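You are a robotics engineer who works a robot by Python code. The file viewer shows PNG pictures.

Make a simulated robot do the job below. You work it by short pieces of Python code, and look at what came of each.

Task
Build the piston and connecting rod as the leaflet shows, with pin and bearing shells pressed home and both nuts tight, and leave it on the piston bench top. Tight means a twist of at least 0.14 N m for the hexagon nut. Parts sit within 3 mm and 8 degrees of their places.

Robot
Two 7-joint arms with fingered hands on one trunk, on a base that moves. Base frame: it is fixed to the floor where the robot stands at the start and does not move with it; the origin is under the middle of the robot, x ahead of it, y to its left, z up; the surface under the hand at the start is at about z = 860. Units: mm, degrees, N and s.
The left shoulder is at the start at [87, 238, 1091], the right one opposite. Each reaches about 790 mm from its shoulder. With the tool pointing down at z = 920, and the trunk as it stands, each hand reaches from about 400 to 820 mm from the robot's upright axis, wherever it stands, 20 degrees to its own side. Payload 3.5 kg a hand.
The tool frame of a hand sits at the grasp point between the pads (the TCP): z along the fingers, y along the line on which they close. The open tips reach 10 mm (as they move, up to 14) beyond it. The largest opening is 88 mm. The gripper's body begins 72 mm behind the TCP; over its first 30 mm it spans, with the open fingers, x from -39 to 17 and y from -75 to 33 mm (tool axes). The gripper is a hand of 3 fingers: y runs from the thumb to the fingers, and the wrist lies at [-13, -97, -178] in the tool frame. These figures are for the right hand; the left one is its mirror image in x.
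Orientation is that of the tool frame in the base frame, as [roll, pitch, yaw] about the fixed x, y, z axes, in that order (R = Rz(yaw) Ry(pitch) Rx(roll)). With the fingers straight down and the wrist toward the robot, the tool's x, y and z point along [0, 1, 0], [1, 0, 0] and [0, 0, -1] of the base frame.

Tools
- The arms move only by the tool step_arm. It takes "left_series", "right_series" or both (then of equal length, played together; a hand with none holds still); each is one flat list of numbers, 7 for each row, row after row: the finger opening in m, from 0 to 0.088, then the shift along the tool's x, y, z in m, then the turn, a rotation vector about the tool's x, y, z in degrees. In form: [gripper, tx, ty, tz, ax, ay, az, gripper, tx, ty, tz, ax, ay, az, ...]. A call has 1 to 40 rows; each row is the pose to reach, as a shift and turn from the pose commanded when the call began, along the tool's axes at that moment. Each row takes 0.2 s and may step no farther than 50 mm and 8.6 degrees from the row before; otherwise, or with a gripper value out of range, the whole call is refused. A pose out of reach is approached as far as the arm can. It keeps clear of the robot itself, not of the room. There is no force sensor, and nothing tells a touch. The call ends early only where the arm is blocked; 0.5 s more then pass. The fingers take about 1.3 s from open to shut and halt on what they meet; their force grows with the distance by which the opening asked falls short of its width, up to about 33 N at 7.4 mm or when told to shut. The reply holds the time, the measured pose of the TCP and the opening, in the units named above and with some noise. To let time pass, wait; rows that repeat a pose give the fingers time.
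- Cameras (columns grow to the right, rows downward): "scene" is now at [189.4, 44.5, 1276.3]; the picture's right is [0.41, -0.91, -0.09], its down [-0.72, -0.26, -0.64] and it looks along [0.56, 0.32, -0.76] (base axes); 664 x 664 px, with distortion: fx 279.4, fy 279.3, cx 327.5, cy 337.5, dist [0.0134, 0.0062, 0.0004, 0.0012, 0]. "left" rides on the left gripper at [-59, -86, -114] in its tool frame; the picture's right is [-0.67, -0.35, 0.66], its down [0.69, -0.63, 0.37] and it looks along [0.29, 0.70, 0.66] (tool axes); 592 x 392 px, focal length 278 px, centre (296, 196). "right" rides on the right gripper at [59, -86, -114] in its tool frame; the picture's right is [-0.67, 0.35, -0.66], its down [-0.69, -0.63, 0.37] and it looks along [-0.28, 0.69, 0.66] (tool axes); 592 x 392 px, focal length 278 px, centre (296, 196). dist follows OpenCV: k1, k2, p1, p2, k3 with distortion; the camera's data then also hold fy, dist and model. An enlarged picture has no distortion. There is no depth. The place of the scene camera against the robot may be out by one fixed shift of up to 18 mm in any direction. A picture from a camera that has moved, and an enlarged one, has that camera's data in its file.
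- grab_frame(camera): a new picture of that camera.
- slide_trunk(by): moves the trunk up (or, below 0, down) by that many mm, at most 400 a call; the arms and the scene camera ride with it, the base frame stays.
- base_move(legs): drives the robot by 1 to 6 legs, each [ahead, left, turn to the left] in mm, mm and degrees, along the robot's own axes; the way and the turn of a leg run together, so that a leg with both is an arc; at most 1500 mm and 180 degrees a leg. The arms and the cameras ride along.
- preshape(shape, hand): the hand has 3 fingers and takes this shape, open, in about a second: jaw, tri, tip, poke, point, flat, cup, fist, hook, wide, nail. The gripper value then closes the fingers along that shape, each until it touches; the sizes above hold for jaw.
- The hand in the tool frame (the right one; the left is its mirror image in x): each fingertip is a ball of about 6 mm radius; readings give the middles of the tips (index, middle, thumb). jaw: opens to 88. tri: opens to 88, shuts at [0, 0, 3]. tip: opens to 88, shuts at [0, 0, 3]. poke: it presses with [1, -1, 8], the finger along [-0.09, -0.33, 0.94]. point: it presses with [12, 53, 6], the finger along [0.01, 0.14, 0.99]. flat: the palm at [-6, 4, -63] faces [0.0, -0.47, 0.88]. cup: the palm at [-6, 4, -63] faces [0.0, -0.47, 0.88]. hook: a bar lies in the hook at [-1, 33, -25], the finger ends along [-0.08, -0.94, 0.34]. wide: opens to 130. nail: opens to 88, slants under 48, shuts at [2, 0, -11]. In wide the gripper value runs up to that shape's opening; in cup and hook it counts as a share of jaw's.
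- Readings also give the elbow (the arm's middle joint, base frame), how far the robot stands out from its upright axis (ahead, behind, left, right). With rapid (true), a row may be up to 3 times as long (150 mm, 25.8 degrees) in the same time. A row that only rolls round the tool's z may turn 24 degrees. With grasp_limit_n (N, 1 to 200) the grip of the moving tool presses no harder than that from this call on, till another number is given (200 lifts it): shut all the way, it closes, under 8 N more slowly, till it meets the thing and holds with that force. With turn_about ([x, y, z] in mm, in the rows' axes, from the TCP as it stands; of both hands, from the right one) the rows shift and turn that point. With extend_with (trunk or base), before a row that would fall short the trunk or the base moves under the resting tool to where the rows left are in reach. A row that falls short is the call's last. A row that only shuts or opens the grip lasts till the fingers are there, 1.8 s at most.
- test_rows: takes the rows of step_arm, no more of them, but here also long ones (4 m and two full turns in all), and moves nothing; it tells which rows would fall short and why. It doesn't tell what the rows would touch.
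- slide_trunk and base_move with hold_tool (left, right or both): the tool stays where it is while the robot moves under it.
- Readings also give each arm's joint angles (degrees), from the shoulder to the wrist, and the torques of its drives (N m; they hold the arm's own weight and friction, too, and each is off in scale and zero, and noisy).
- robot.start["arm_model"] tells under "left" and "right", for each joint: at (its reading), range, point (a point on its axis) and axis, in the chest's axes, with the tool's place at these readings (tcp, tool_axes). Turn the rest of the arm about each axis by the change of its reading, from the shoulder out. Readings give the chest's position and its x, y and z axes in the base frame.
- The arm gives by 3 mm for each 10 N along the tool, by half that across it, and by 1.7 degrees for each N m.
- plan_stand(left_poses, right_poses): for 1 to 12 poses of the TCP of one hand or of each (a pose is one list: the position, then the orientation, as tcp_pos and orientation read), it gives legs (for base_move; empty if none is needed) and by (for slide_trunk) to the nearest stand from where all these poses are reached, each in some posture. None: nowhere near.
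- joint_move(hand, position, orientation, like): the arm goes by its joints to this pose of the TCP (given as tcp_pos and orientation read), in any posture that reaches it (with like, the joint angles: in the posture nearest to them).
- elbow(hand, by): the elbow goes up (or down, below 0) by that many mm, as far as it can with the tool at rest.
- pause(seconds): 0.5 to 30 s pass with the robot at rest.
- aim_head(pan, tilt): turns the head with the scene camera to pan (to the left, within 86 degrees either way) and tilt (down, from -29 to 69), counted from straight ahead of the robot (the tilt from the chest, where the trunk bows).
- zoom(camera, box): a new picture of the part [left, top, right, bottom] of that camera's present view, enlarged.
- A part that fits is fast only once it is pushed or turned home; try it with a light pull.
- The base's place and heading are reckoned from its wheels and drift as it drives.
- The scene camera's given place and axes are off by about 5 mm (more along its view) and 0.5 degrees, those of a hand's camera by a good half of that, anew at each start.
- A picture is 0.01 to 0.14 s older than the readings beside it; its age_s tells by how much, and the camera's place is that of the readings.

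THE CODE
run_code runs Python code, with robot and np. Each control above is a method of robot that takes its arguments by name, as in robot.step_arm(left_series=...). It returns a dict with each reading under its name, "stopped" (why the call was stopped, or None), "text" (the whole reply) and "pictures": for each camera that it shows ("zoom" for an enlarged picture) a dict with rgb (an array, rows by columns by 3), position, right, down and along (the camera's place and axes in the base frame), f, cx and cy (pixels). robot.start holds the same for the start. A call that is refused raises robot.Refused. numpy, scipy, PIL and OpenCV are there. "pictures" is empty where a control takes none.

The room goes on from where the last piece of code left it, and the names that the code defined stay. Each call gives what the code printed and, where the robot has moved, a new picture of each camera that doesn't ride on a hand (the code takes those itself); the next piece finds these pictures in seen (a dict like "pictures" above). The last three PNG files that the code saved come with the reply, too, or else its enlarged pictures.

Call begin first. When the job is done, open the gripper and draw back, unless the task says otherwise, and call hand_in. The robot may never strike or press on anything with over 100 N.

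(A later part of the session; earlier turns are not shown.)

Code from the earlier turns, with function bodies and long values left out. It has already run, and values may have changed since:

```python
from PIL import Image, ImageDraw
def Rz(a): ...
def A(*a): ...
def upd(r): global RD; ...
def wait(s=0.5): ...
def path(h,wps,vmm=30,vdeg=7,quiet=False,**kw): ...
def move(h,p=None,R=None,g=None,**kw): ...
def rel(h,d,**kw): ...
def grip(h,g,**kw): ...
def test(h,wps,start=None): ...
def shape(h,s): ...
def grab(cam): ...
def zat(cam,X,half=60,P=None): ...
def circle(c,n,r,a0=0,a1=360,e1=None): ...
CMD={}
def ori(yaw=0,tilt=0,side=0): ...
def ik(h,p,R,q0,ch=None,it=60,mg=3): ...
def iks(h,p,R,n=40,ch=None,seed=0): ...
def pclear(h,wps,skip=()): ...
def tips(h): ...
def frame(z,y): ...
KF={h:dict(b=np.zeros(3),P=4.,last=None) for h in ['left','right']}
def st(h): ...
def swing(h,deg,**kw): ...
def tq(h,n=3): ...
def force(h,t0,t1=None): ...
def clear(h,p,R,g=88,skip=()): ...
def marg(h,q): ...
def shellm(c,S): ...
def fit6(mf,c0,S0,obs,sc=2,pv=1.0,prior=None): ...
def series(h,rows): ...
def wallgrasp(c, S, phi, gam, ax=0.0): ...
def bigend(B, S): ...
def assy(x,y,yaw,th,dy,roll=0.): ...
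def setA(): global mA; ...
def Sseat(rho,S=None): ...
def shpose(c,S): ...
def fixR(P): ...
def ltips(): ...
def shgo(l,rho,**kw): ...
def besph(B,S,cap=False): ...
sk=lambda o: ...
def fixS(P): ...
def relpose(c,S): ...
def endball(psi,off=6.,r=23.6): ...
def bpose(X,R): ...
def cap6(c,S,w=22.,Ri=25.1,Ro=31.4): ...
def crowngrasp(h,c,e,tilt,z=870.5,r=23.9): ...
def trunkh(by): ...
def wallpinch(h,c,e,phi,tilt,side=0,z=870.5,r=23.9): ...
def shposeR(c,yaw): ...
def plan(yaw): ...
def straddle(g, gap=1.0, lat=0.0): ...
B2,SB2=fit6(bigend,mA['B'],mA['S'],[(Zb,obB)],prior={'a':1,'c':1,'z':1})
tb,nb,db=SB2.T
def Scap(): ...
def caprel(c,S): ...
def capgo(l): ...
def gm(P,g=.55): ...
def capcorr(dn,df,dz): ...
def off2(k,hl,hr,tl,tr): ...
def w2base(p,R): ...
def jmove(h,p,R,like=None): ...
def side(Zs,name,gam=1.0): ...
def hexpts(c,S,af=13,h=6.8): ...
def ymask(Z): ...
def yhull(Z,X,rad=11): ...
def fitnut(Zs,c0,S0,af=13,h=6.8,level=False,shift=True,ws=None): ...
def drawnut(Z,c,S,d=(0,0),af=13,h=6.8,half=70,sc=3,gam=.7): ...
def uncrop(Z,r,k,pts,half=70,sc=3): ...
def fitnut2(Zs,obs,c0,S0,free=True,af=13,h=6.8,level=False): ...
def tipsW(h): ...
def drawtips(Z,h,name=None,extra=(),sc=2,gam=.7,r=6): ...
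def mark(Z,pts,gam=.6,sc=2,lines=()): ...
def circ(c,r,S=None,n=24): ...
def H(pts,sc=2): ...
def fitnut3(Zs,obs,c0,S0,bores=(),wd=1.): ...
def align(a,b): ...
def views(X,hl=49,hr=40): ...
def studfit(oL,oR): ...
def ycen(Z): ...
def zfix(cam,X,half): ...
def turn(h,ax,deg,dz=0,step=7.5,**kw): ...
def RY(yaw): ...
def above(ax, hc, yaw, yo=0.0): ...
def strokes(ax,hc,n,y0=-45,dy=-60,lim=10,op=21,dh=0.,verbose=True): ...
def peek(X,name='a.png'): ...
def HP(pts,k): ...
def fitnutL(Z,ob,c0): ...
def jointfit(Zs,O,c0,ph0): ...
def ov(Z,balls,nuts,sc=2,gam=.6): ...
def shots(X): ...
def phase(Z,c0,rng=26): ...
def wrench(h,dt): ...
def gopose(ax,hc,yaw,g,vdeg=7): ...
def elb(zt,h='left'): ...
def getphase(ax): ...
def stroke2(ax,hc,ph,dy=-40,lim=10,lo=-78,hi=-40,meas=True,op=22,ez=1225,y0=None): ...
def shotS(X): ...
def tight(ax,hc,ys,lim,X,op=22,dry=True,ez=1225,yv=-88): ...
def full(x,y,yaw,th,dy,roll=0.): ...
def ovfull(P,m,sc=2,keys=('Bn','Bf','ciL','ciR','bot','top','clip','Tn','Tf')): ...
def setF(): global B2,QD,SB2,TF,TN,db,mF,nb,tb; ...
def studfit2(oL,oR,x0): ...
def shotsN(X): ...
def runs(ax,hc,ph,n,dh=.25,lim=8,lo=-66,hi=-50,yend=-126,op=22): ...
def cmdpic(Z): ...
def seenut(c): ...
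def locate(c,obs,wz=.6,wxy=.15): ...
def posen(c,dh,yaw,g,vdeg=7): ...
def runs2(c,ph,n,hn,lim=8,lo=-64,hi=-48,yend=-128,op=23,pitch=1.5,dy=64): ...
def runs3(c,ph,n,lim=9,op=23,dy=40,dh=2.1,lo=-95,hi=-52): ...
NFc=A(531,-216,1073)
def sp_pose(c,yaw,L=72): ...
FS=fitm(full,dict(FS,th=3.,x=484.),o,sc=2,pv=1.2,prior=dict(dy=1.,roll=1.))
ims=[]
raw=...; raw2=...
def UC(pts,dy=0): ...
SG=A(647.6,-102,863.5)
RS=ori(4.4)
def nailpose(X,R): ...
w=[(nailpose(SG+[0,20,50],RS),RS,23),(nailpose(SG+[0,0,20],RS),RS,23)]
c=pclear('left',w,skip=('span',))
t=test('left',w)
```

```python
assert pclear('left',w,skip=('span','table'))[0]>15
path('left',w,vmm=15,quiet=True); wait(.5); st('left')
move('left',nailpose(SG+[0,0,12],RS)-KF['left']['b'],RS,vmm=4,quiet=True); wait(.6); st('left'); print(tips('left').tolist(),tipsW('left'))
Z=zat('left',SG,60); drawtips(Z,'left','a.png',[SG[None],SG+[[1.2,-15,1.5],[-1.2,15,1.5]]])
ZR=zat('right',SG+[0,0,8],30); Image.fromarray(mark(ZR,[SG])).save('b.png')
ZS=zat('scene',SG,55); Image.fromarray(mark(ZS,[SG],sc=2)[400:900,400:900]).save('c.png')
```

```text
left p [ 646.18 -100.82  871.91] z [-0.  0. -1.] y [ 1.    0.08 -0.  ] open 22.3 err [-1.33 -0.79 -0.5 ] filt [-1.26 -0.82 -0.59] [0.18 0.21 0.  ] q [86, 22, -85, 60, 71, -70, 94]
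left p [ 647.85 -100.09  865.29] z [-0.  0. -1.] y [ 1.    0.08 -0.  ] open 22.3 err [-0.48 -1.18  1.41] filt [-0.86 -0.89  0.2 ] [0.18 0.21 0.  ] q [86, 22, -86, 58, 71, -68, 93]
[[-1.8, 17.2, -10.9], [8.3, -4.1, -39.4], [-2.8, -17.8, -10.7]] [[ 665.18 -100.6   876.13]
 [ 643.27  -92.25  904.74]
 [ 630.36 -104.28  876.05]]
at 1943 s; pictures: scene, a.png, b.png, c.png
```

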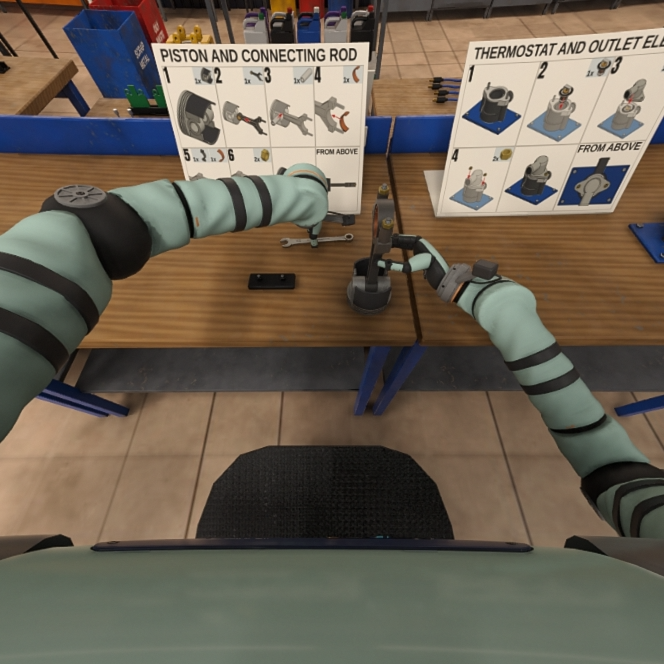

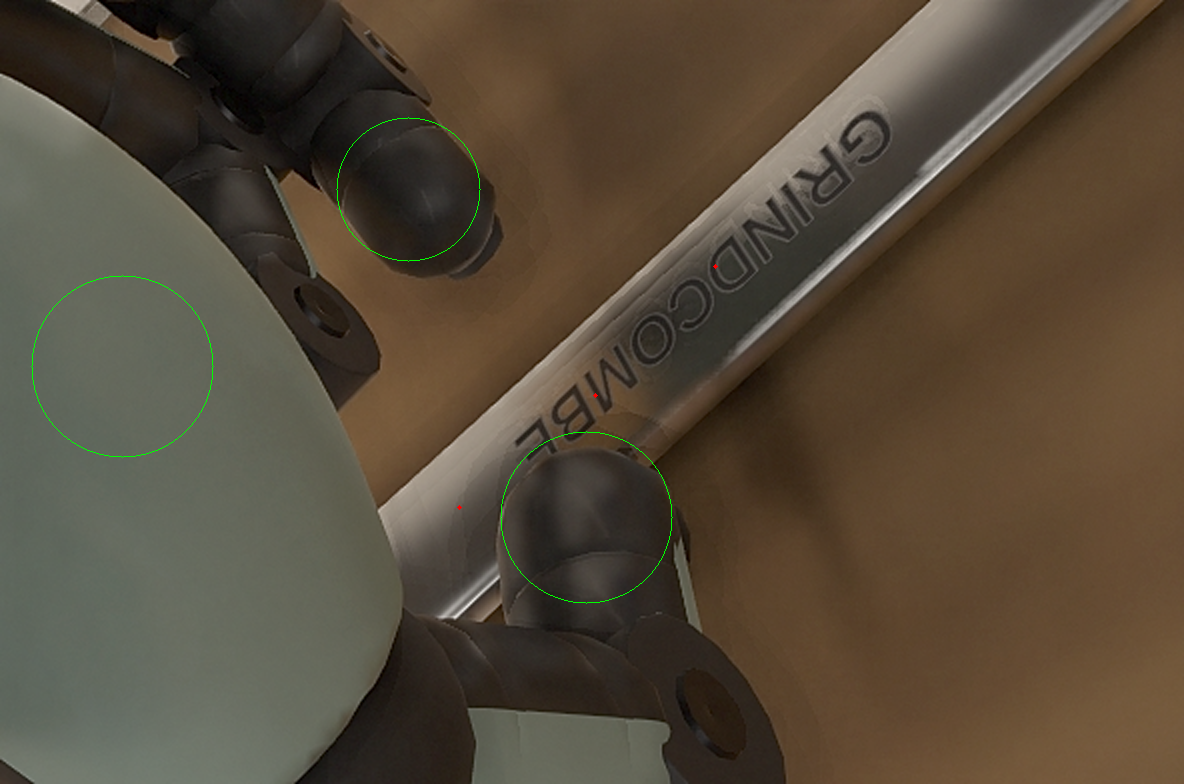

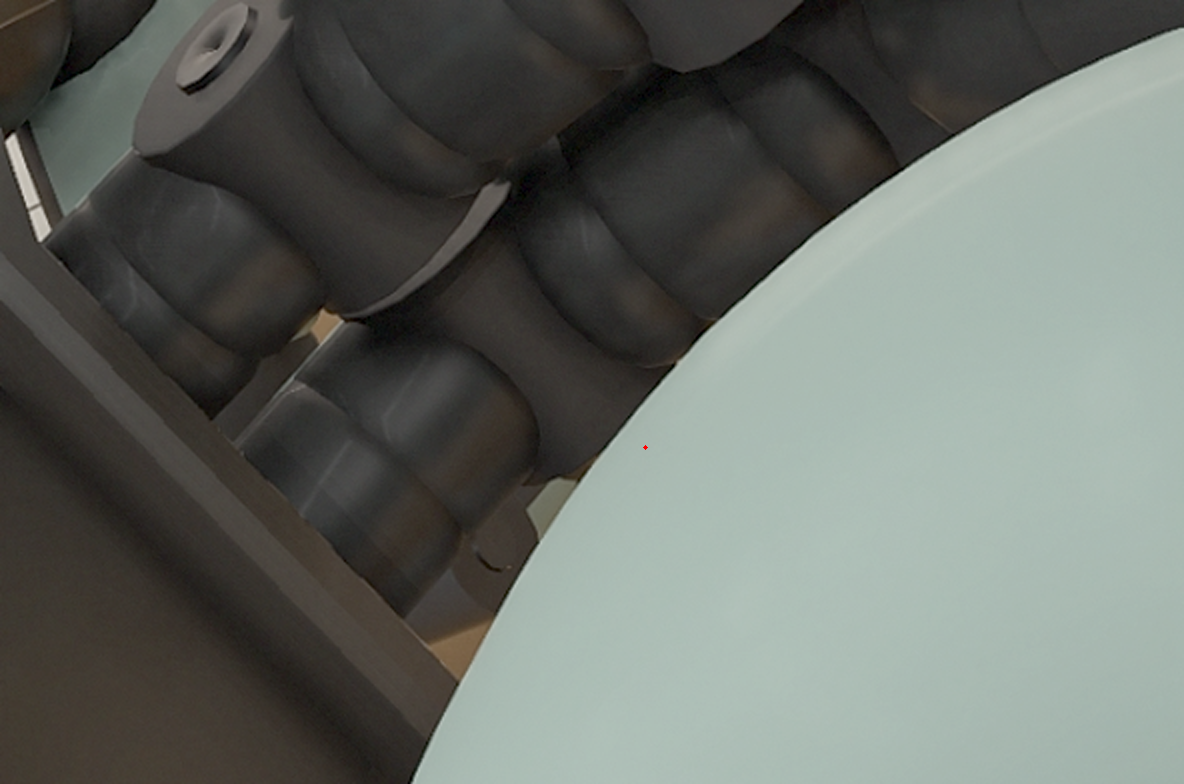

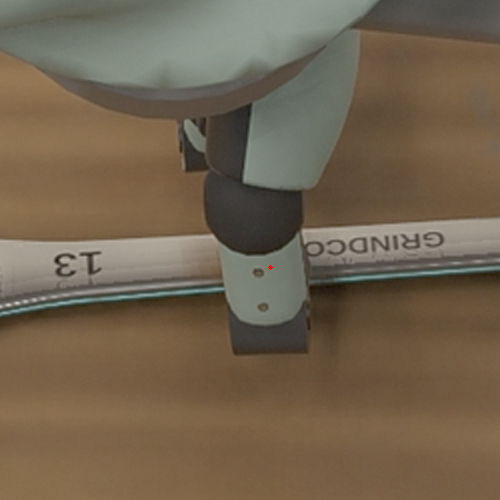

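```python
rel('left',A(0,0,-3),vmm=2,quiet=True); t0=tq('left',2)
for i in range(8):
    rel('left',A(0,0,-1.2),vmm=2,quiet=True); F=force('left',t0,tq('left',1)); print(i,F,tipsW('left')[[0,2],2],CMD['left'][0][2])
    if F[2]<-2.5: break
Z=zat('left',SG,60); drawtips(Z,'left','a.png',[SG[None]]);
```

```text
0 [ 0.72 -0.15 -0.88] [871.79 871.71] 860.892499692045
1 [ 0.74  0.08 -0.65] [870.57 870.49] 859.692499692045
2 [0.05 0.38 0.34] [869.36 869.28] 858.4924996920449
3 [ 0.72 -0.1  -0.68] [868.37 868.29] 857.2924996920449
4 [ 0.26  0.27 -0.12] [867.16 867.08] 856.0924996920448
5 [ 0.67 -0.27 -1.05] [866.19 867.02] 854.8924996920448
6 [ 1.25 -0.13 -4.62] [865.5  864.76] 853.6924996920447
at 1952 s; pictures: scene, a.png
```

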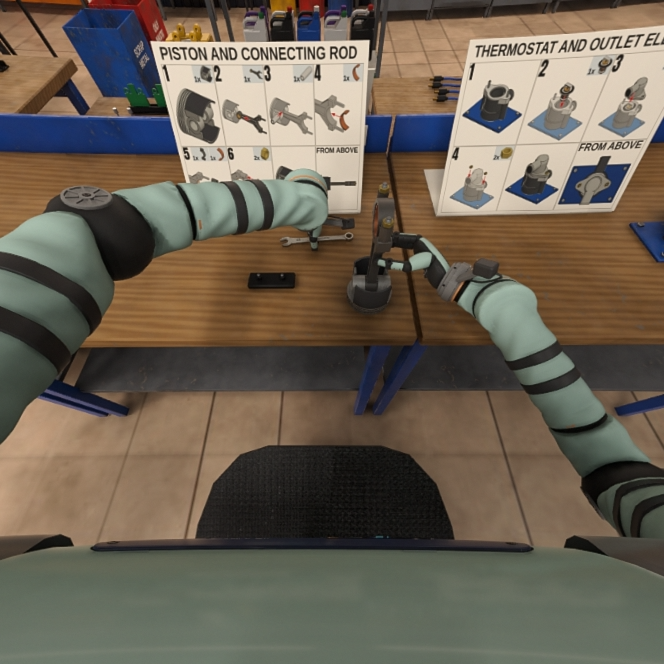

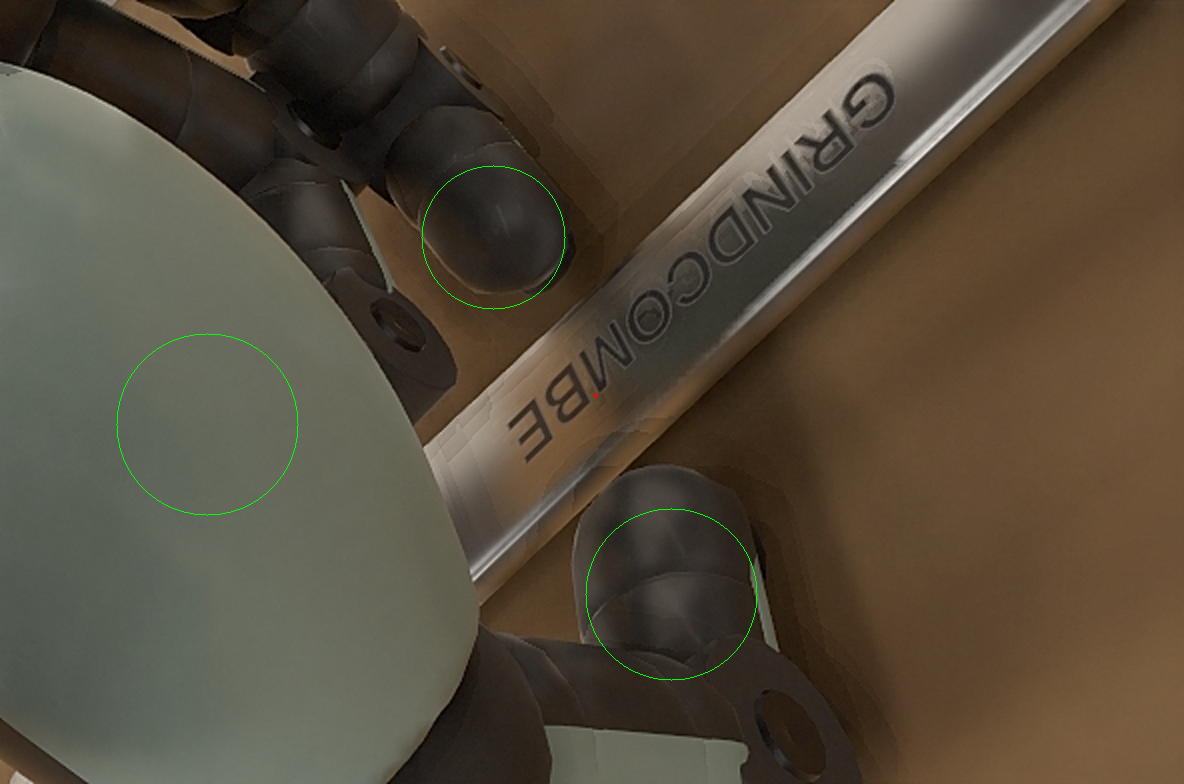

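```python
grip('left',0,grasp_limit_n=5); wait(1); print(RD['left_opening'],tips('left').tolist())
Z=zat('left',SG,60); i1=mark(Z,[],sc=1)
rel('left',A(0,0,9),vmm=8,quiet=True); wait(.6); print(RD['left_opening'],tips('left').tolist())
Z=zat('left',SG+[0,0,7],60); i2=mark(Z,[],sc=1); Image.fromarray(np.concatenate([i1,i2],1)).save('a.png')
ZS=zat('scene',SG,55); Image.fromarray(mark(ZS,[SG],sc=2)[400:900]).save('b.png')
P=grab('left'); Image.fromarray(mark(P,[],sc=2)).save('c.png')
```

```text
left p [647.77 -99.68 854.96] z [-0.  0. -1.] y [ 1.    0.08 -0.  ] open 14.9 err [-1.08 -0.56  2.01] filt [-0.94 -0.49  1.26] [0.09 0.11 0.1 ] q [86, 21, -88, 57, 70, -66, 93]
10.9 [[-2.3, 8.9, -11.5], [7.4, -2.7, -46.1], [-1.8, -11.9, -12.3]]
10.0 [[-2.3, 8.9, -11.5], [8.3, -1.3, -48.6], [-0.8, -12.7, -11.6]]
at 1955 s; pictures: scene, a.png, b.png, c.png
```

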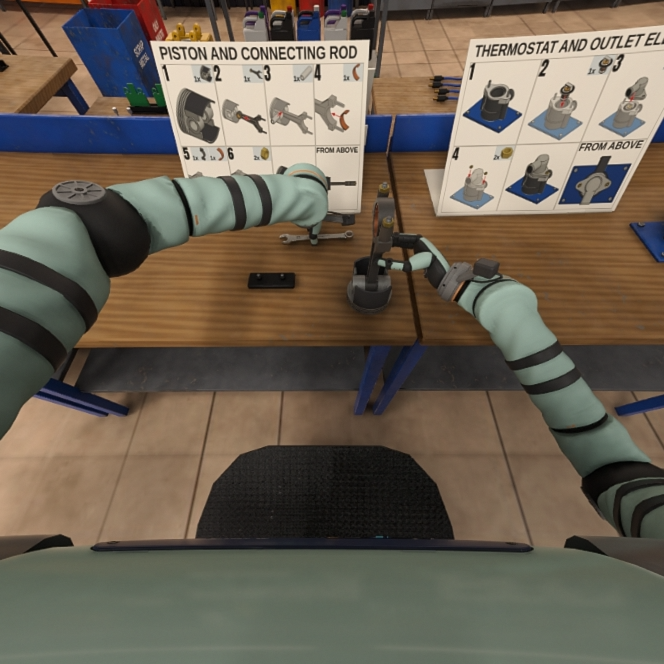

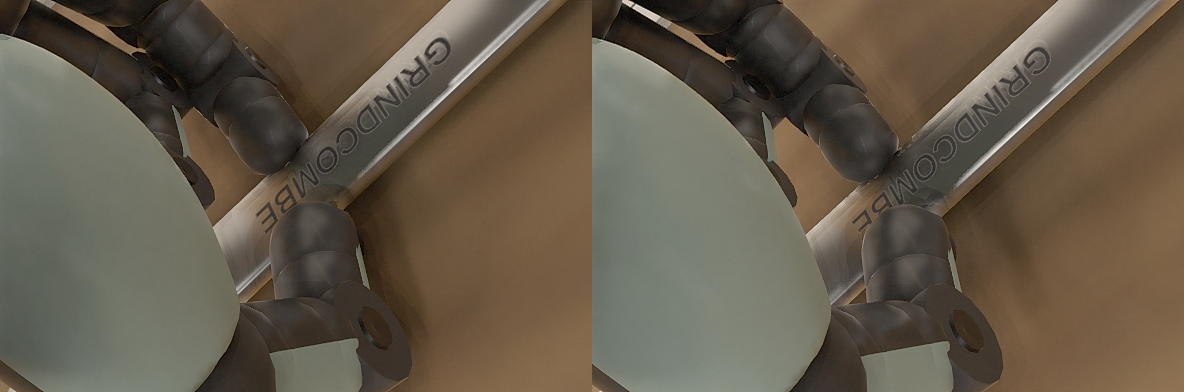

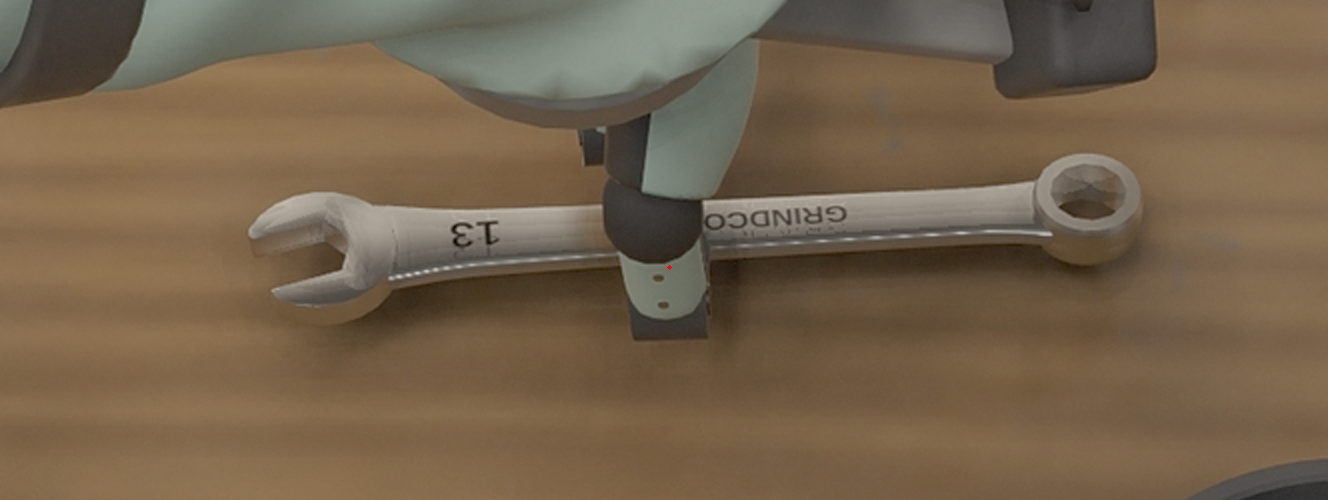

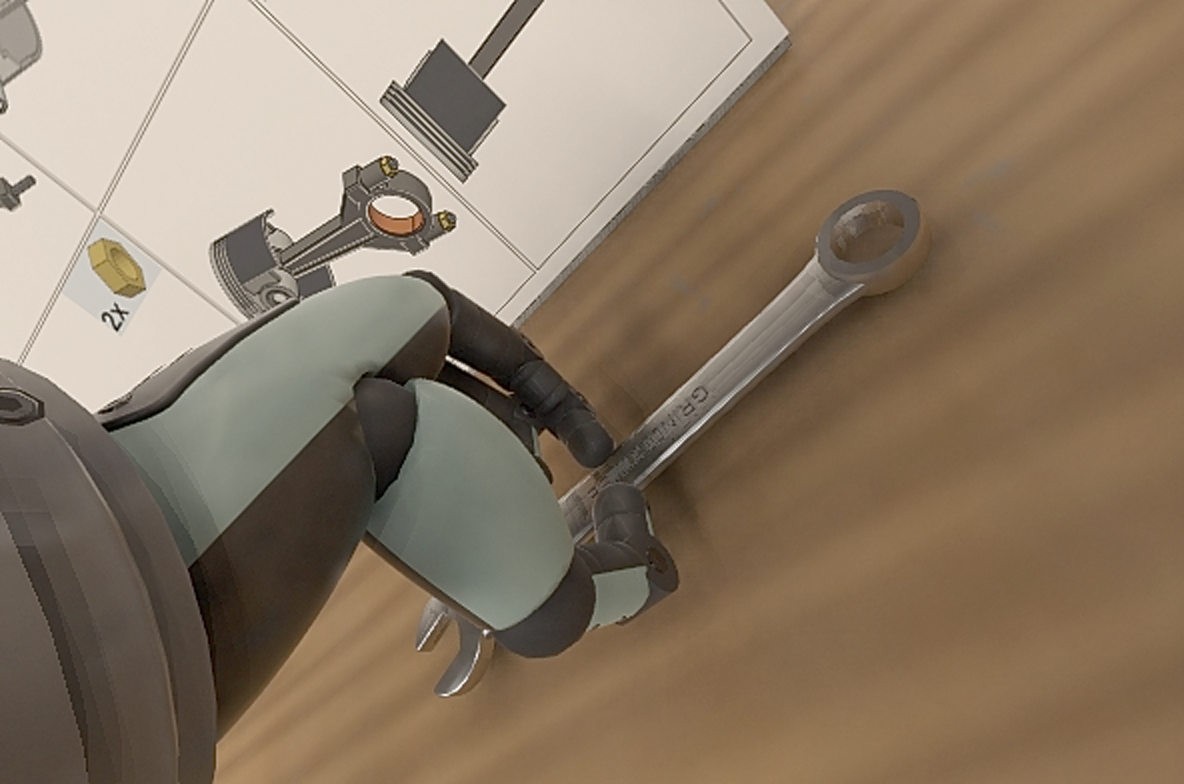

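```python
grip('left',0,grasp_limit_n=12); wait(1); print(RD['left_opening'],tips('left').tolist())
JC=A(638.9,-31.8,863.6); RC=A(652.9,-183.5,865)
def spviews(dz):
    return zat('left',JC+dz,40),zat('left',RC+dz,50),zat('scene',SG+dz,55)
V1=spviews(A(0,0,9)); wait(4); V2=spviews(A(0,0,9))
for nm,V in (('a.png',V1),('b.png',V2)):
    im=np.concatenate([np.concatenate([mark(V[0],[],sc=1,gam=.8),mark(V[1],[],sc=1,gam=.8)],1),mark(V[2],[],sc=2,gam=.8)[500:800,100:1284]],0); Image.fromarray(im).save(nm)
```

```text
left p [648.06 -99.79 863.95] z [-0.  0. -1.] y [ 1.    0.08 -0.  ] open 7.4 err [-0.23 -0.92  1.31] filt [-0.65 -0.6   1.26] [0.08 0.21 0.1 ] q [86, 22, -87, 58, 71, -68, 94]
4.8 [[-5.0, 6.5, -10.6], [7.6, -1.4, -49.4], [-2.4, -12.4, -10.0]]
at 1961 s; pictures: scene, a.png, b.png
```

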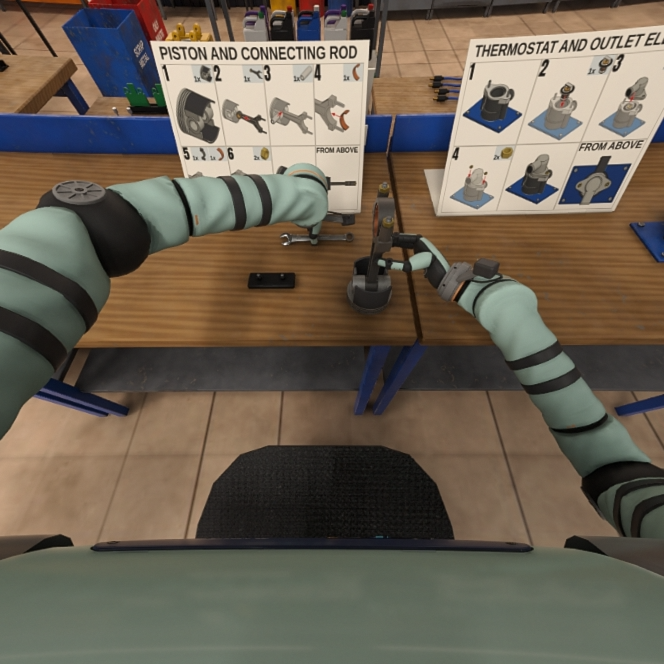

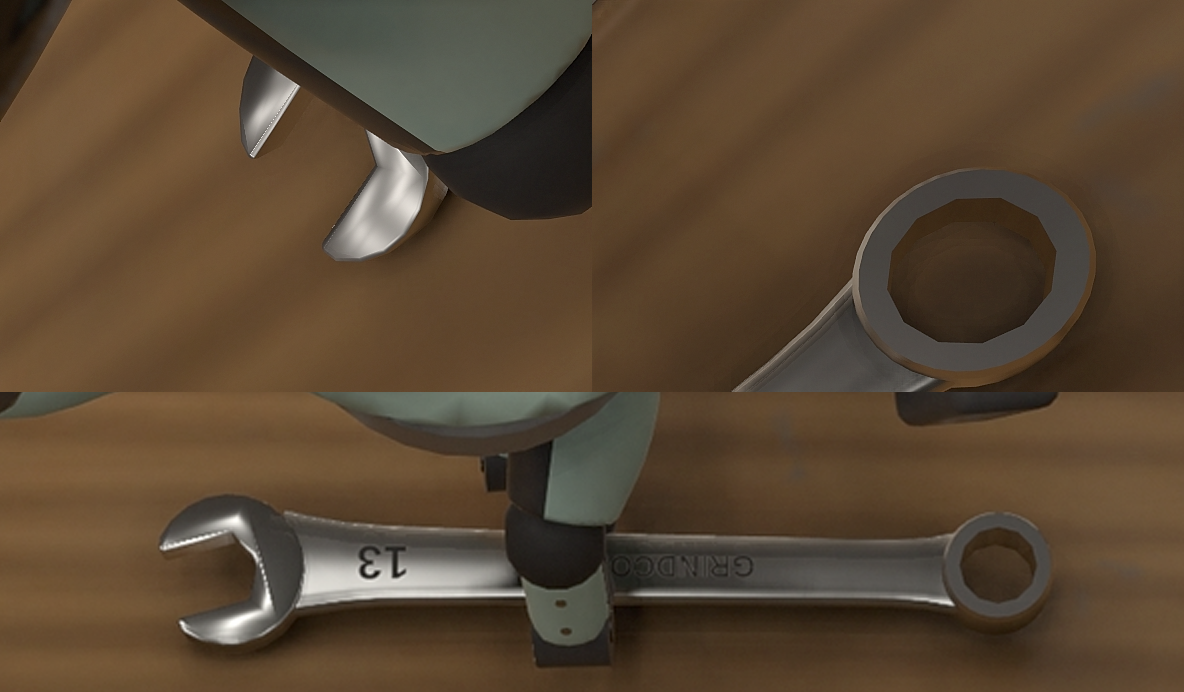

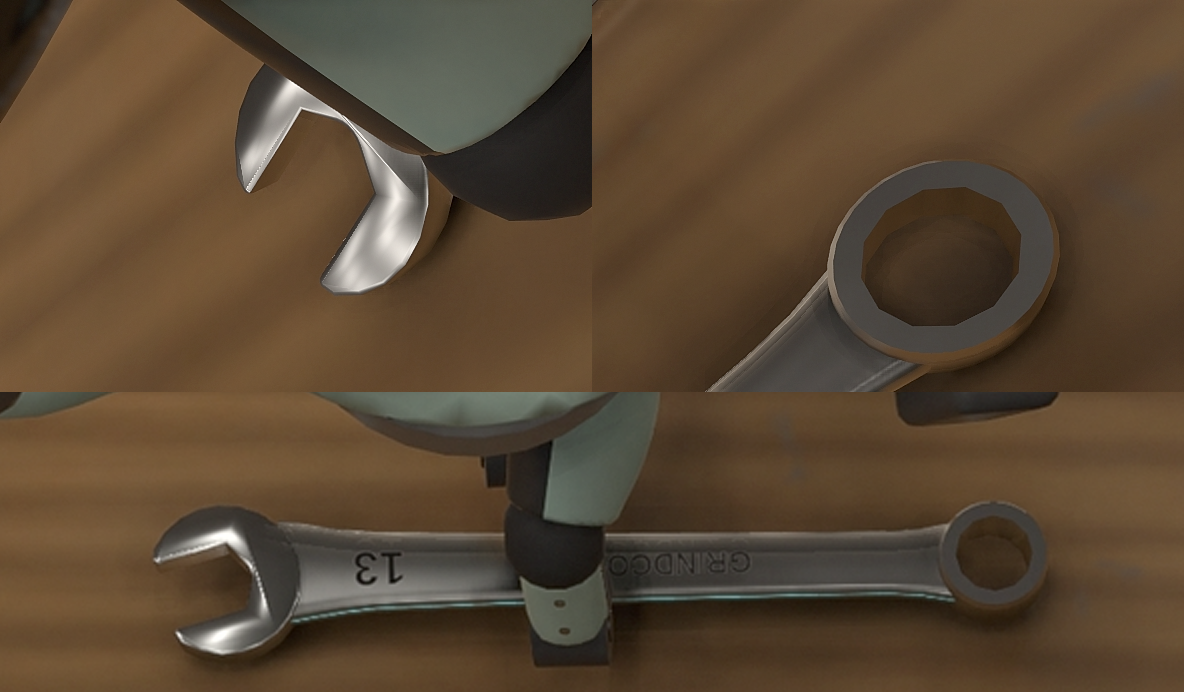

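```python
NFc=B2+36*tb+27.5*db; NNc=B2-36*tb+27.5*db
def sp2(c,psi,sy,al=0,L=72,zt=-11):
    # al: shank turned in the pinch from +x toward +z
    u=-A(np.cos(np.radians(psi)),np.sin(np.radians(psi)),0); y=A(0,0,sy); z0=np.cross(u,y)
    z=np.cos(np.radians(al))*z0+np.sin(np.radians(al))*u; R=frame(z,y)
    return c-L*u-R@A(0,0,zt),R
for nm,c,opts in (('far',NFc,((50,-1,0),(35,-1,0),(50,-1,30),(35,-1,30),(50,-1,45),(110,-1,45))),('near',NNc,((116,-1,0),(116,-1,30),(100,-1,30),(116,-1,45),(100,-1,45),(206,1,0),(190,1,0),(146,1,0)))):
    for psi,sy,al in opts:
        p,R=sp2(c,psi,sy,al)
        sol=sorted(iks('left',p,R,n=30),key=lambda q:-marg('left',q))
        print(nm,psi,sy,al,p.round(),R[:,2].round(2),len(sol),[(np.round(q).astype(int).tolist(),round(marg('left',q))) for q in sol[:2]])
```

```text
far 50 -1 0 [ 570. -168. 1076.] [ 0.77 -0.64  0.  ] 16 [([86, 44, -71, 107, 64, -61, -108], 37), ([107, 46, -97, 107, -145, 43, 65], 19)]
far 35 -1 0 [ 580. -184. 1076.] [ 0.57 -0.82  0.  ] 18 [([105, 46, -97, 98, -115, 25, 33], 46), ([114, 44, -109, 98, 71, -15, -126], 38)]
far 50 -1 30 [ 565. -171. 1076.] [ 0.34 -0.94  0.  ] 15 [([77, 44, -58, 94, -105, 53, -24], 50), ([82, 47, -66, 95, -98, 46, -22], 49)]
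far 35 -1 30 [ 575. -186. 1076.] [ 0.09 -1.    0.  ] 20 [([89, 42, -74, 78, -67, 52, -61], 65), ([85, 41, -67, 78, -75, 57, -59], 64)]
far 50 -1 45 [ 562. -172. 1076.] [ 0.09 -1.    0.  ] 17 [([74, 39, -50, 83, -94, 68, -56], 61), ([74, 39, -50, 83, -95, 68, -56], 61)]
far 110 -1 45 [ 500. -153. 1076.] [ 0.91 -0.42  0.  ] 13 [([63, 25, -46, 122, 62, -115, -88], 22), ([64, 27, -48, 122, 62, -113, -86], 22)]
near 116 -1 0 [ 421. -145. 1076.] [0.9  0.44 0.  ] 2 [([131, 13, -101, 108, -138, 115, 107], 26), ([166, -4, -127, 107, 126, -61, -22], 4)]
near 116 -1 30 [ 423. -151. 1076.] [ 1.   -0.07  0.  ] 11 [([162, 9, -126, 127, -131, 55, 142], 8), ([38, -15, -42, 125, 33, -155, -85], 8)]
near 100 -1 30 [ 441. -148. 1076.] [ 0.94 -0.34  0.  ] 13 [([38, -8, -34, 131, 43, -142, -104], 13), ([38, -7, -34, 131, 112, 143, -35], 13)]
near 116 -1 45 [ 422. -154. 1076.] [ 0.95 -0.33  0.  ] 12 [([35, -11, -37, 132, 103, 146, -39], 12), ([39, -7, -39, 132, 48, -150, -92], 12)]
near 100 -1 45 [ 440. -150. 1076.] [ 0.82 -0.57  0.  ] 12 [([35, -7, -26, 134, 132, 136, -43], 10), ([59, 29, -45, 135, 67, -115, -90], 9)]
near 206 1 0 [ 383. -256. 1076.] [ 0.44 -0.9   0.  ] 21 [([25, 11, -44, 111, 0, 16, 16], 33), ([30, 16, -49, 111, 30, 19, -11], 33)]
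near 190 1 0 [ 374. -238. 1076.] [ 0.17 -0.98  0.  ] 22 [([43, 29, -58, 108, 25, 34, 6], 36), ([50, 33, -67, 108, 40, 42, -9], 36)]
near 146 1 0 [ 377. -184. 1076.] [-0.56 -0.83  0.  ] 21 [([69, 32, -77, 79, -3, 94, 32], 55), ([68, 32, -75, 79, -5, 93, 34], 55)]
at 1961 s; pictures: none, as the robot has not moved
```

```python
rel('left',A(0,0,8),vmm=4,quiet=True); wait(.5)
def spshow(dz,nm):
    V=spviews(dz); im=np.concatenate([np.concatenate([mark(V[0],[],sc=1,gam=.8),mark(zat('left',SG+dz,50),[],sc=1,gam=.8)],1),mark(V[2],[],sc=2,gam=.8)[480:800,100:1284]],0); Image.fromarray(im).save(nm)
    print(RD['left_opening'],tips('left')[[0,2]].tolist())
spshow(A(0,0,17),'a.png')
grip('left',0,grasp_limit_n=16); wait(1.5); spshow(A(0,0,17),'b.png')
```

```text
3.8 [[-2.7, 6.4, -10.6], [-2.0, -12.0, -10.7]]
left p [648.41 -99.52 871.25] z [-0.  0. -1.] y [ 1.    0.08 -0.  ] open 3.8 err [-0.07 -0.03 -0.19] filt [-0.3  -0.33  0.56] [0.08 0.21 0.1 ] q [87, 22, -87, 60, 72, -68, 94]
3.4 [[-5.4, 6.9, -9.7], [-4.7, -12.5, -10.1]]
at 1964 s; pictures: scene, a.png, b.png
```

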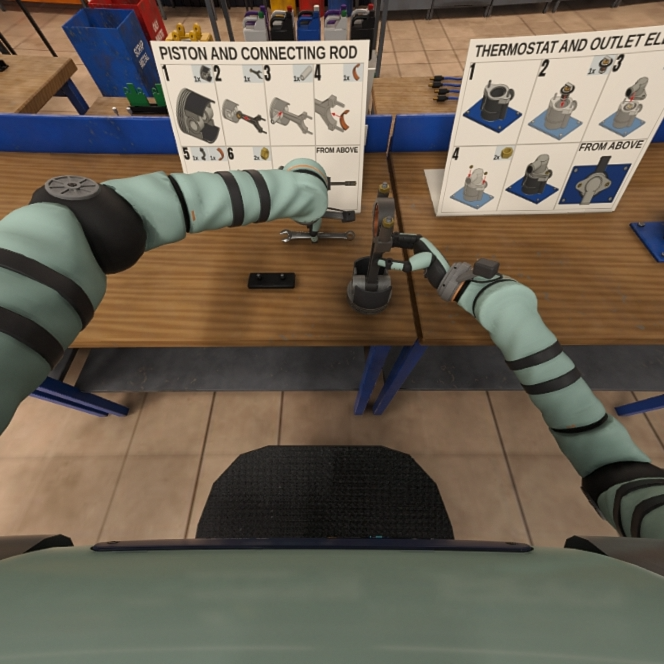

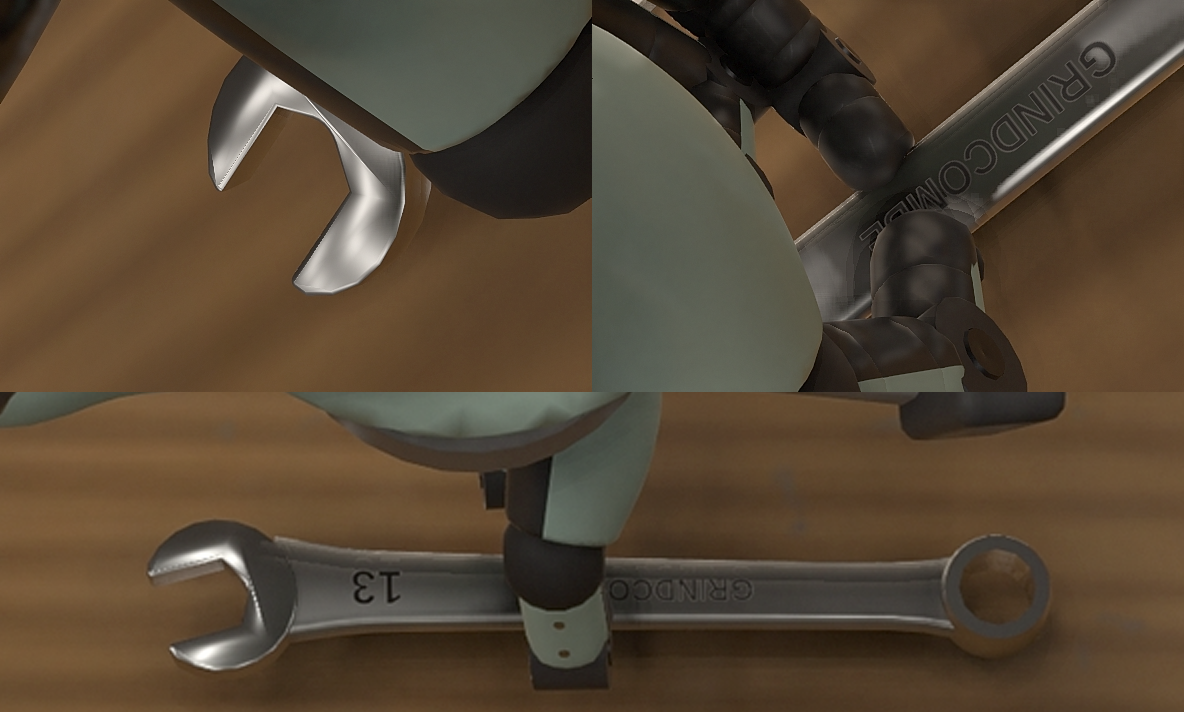

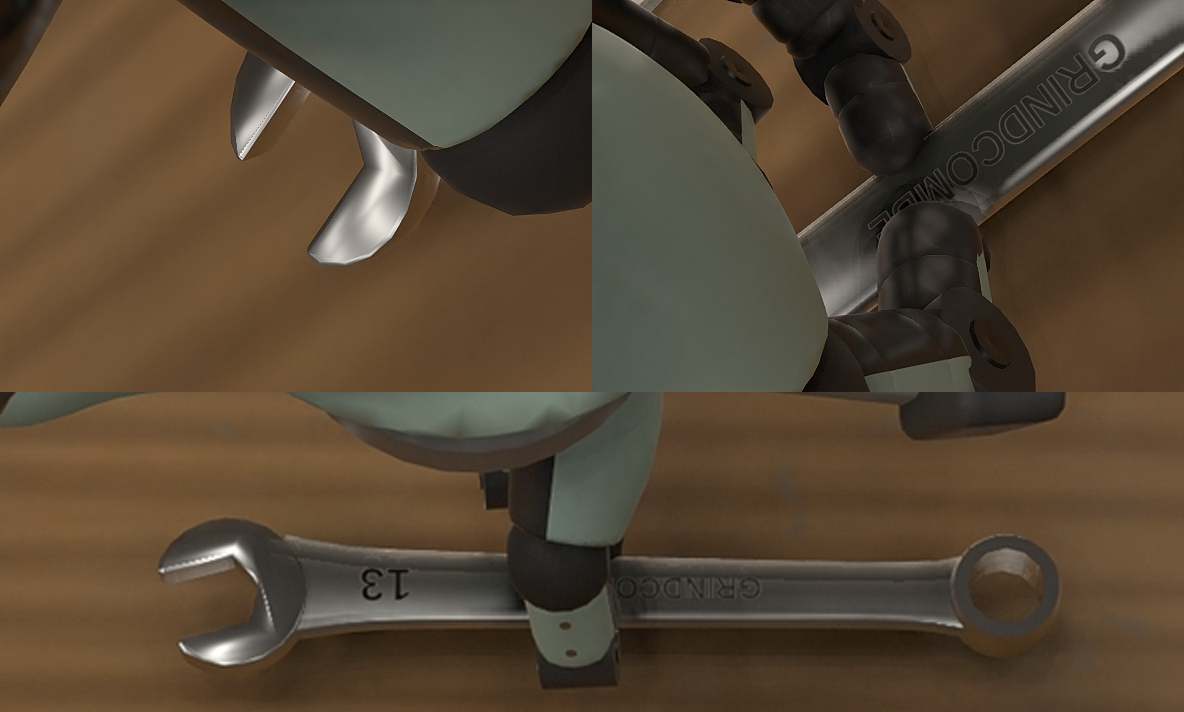

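```python
S0sp=Rz(94.4)   # columns: along shank to the open end, across, up
LOC={k:S0sp.T@(A(*v)-JC) for k,v in dict(cf=(646.6,-33.3,866.7),cn=(634.0,-37.7,866.7),tf=(642.2,-20.6,866.7),tn=(629.5,-25.0,866.7),rc=(652.9,-183.5,869.5)).items()}
for k in ('cf','cn','tf','tn'): LOC[k+'b']=LOC[k]-A(0,0,6.2)
LOC['rcb']=LOC['rc']-A(0,0,10)
print(LOC)
def spm(c,S):
    m={k:c+S@v for k,v in LOC.items()}; m['ro']=circle(m['rc'],S[:,2],9.9); m['ri']=circle(m['rc'],S[:,2],7.2); m['rob']=circle(m['rcb'],S[:,2],9.9)
    return m
V=spviews(A(0,0,17)); ZRg=zat('left',RC+A(0,-2,17),60)
Image.fromarray(np.concatenate([np.concatenate([mark(V[0],[],sc=1,gam=.8),mark(ZRg,[],sc=1,gam=.8)],1),mark(V[2],[],sc=2,gam=.8)[480:800,100:1284]],0)).save('a.png')
wait(8); V2=spviews(A(0,0,17)); ZRg2=zat('left',RC+A(0,-2,17),60)
Image.fromarray(np.concatenate([np.concatenate([mark(V2[0],[],sc=1,gam=.8),mark(ZRg2,[],sc=1,gam=.8)],1),mark(V2[2],[],sc=2,gam=.8)[480:800,100:1284]],0)).save('b.png')
print(RD['left_opening'],tips('left')[[0,2]].tolist())
```

```text
{'cf': array([-2.09, -7.56,  3.1 ]), 'cn': array([-5.51,  5.34,  3.1 ]), 'tf': array([10.91, -4.15,  3.1 ]), 'tn': array([7.5 , 8.85, 3.1 ]), 'rc': array([-152.33,   -2.32,    5.9 ]), 'cfb': array([-2.09, -7.56, -3.1 ]), 'cnb': array([-5.51,  5.34, -3.1 ]), 'tfb': array([10.91, -4.15, -3.1 ]), 'tnb': array([ 7.5 ,  8.85, -3.1 ]), 'rcb': array([-152.33,   -2.32,   -4.1 ])}
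0.0 [[-4.4, 2.4, -9.8], [-1.3, -4.5, -12.6]]
at 1972 s; pictures: scene, a.png, b.png
```

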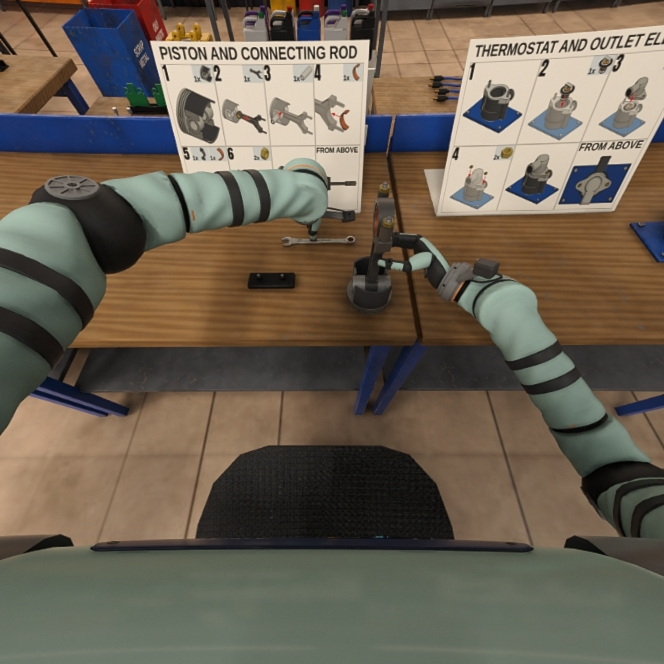

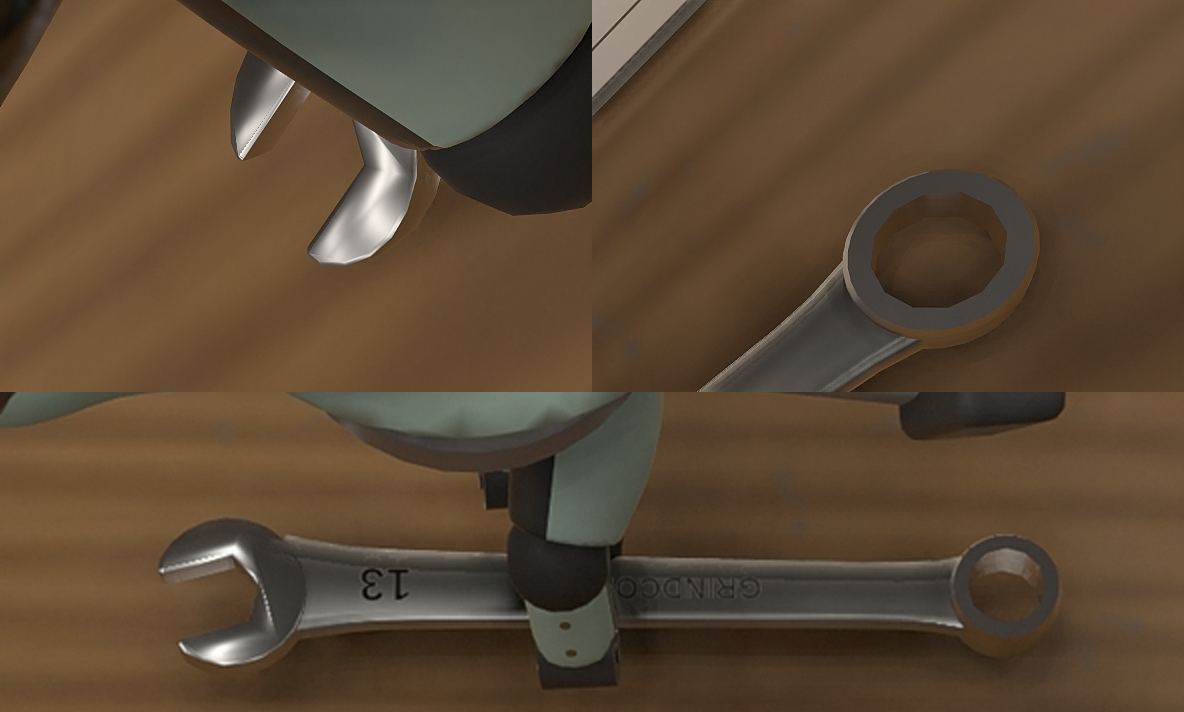

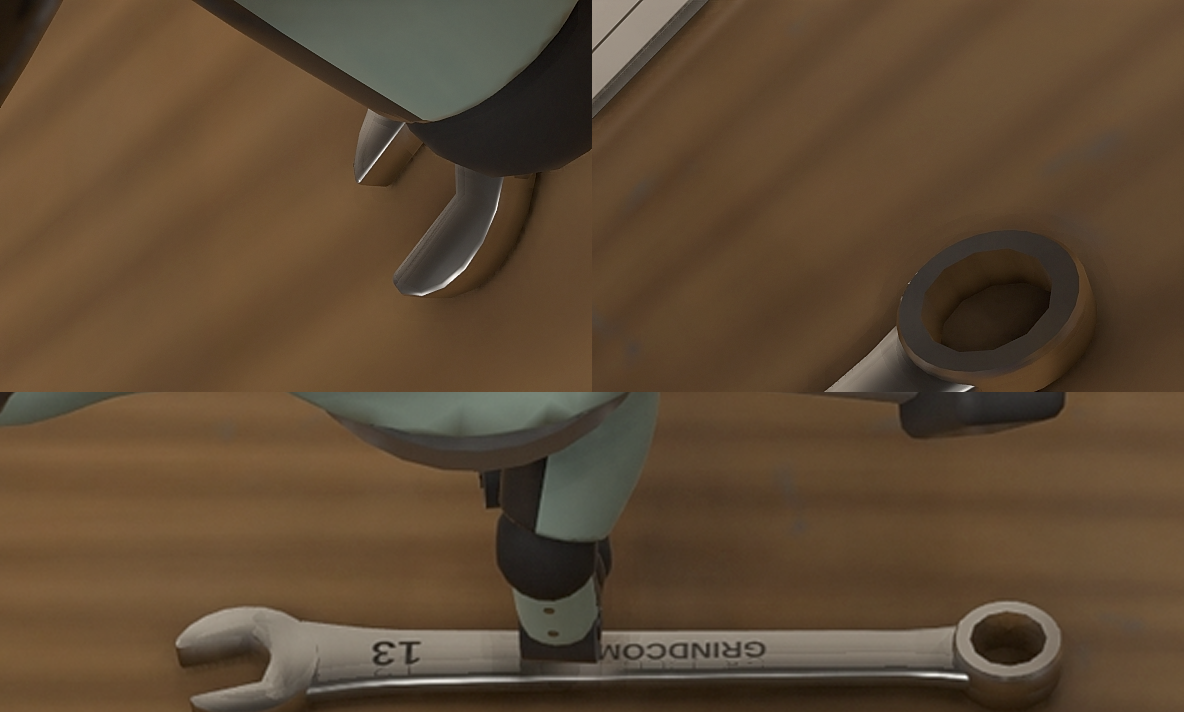

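```python
grip('left',23,grasp_limit_n=5); rel('left',A(0,0,4),quiet=True); wait(.5)
def fitsp(o,c0,S0,flat=False,pv=.8):
    return fit6(spm,c0,S0,o,sc=1,pv=pv,prior=dict(a=.1,b=.1,z=.3) if flat else None)
Va=zat('left',JC+A(0,-3,0),40); Vb=zat('left',RC+A(-8,-2,0),60); Vc=zat('left',SG,60); Vs=zat('scene',SG,55)
Image.fromarray(np.concatenate([np.concatenate([mark(Va,[],sc=1,gam=.8),mark(Vb,[],sc=1,gam=.8)],1),np.concatenate([mark(Vc,[],sc=1,gam=.8),mark(Vs,[],sc=1,gam=.8)[140:532,40:632]],1)],0)).save('a.png')
```

```text
left p [648.41 -99.52 871.25] z [-0.  0. -1.] y [ 1.    0.08 -0.  ] open 22.4 err [ 0.03 -0.05  0.01] filt [-0.3  -0.33  0.56] [0.08 0.21 0.1 ] q [87, 22, -87, 60, 72, -69, 94]
at 1974 s; pictures: scene, a.png
```

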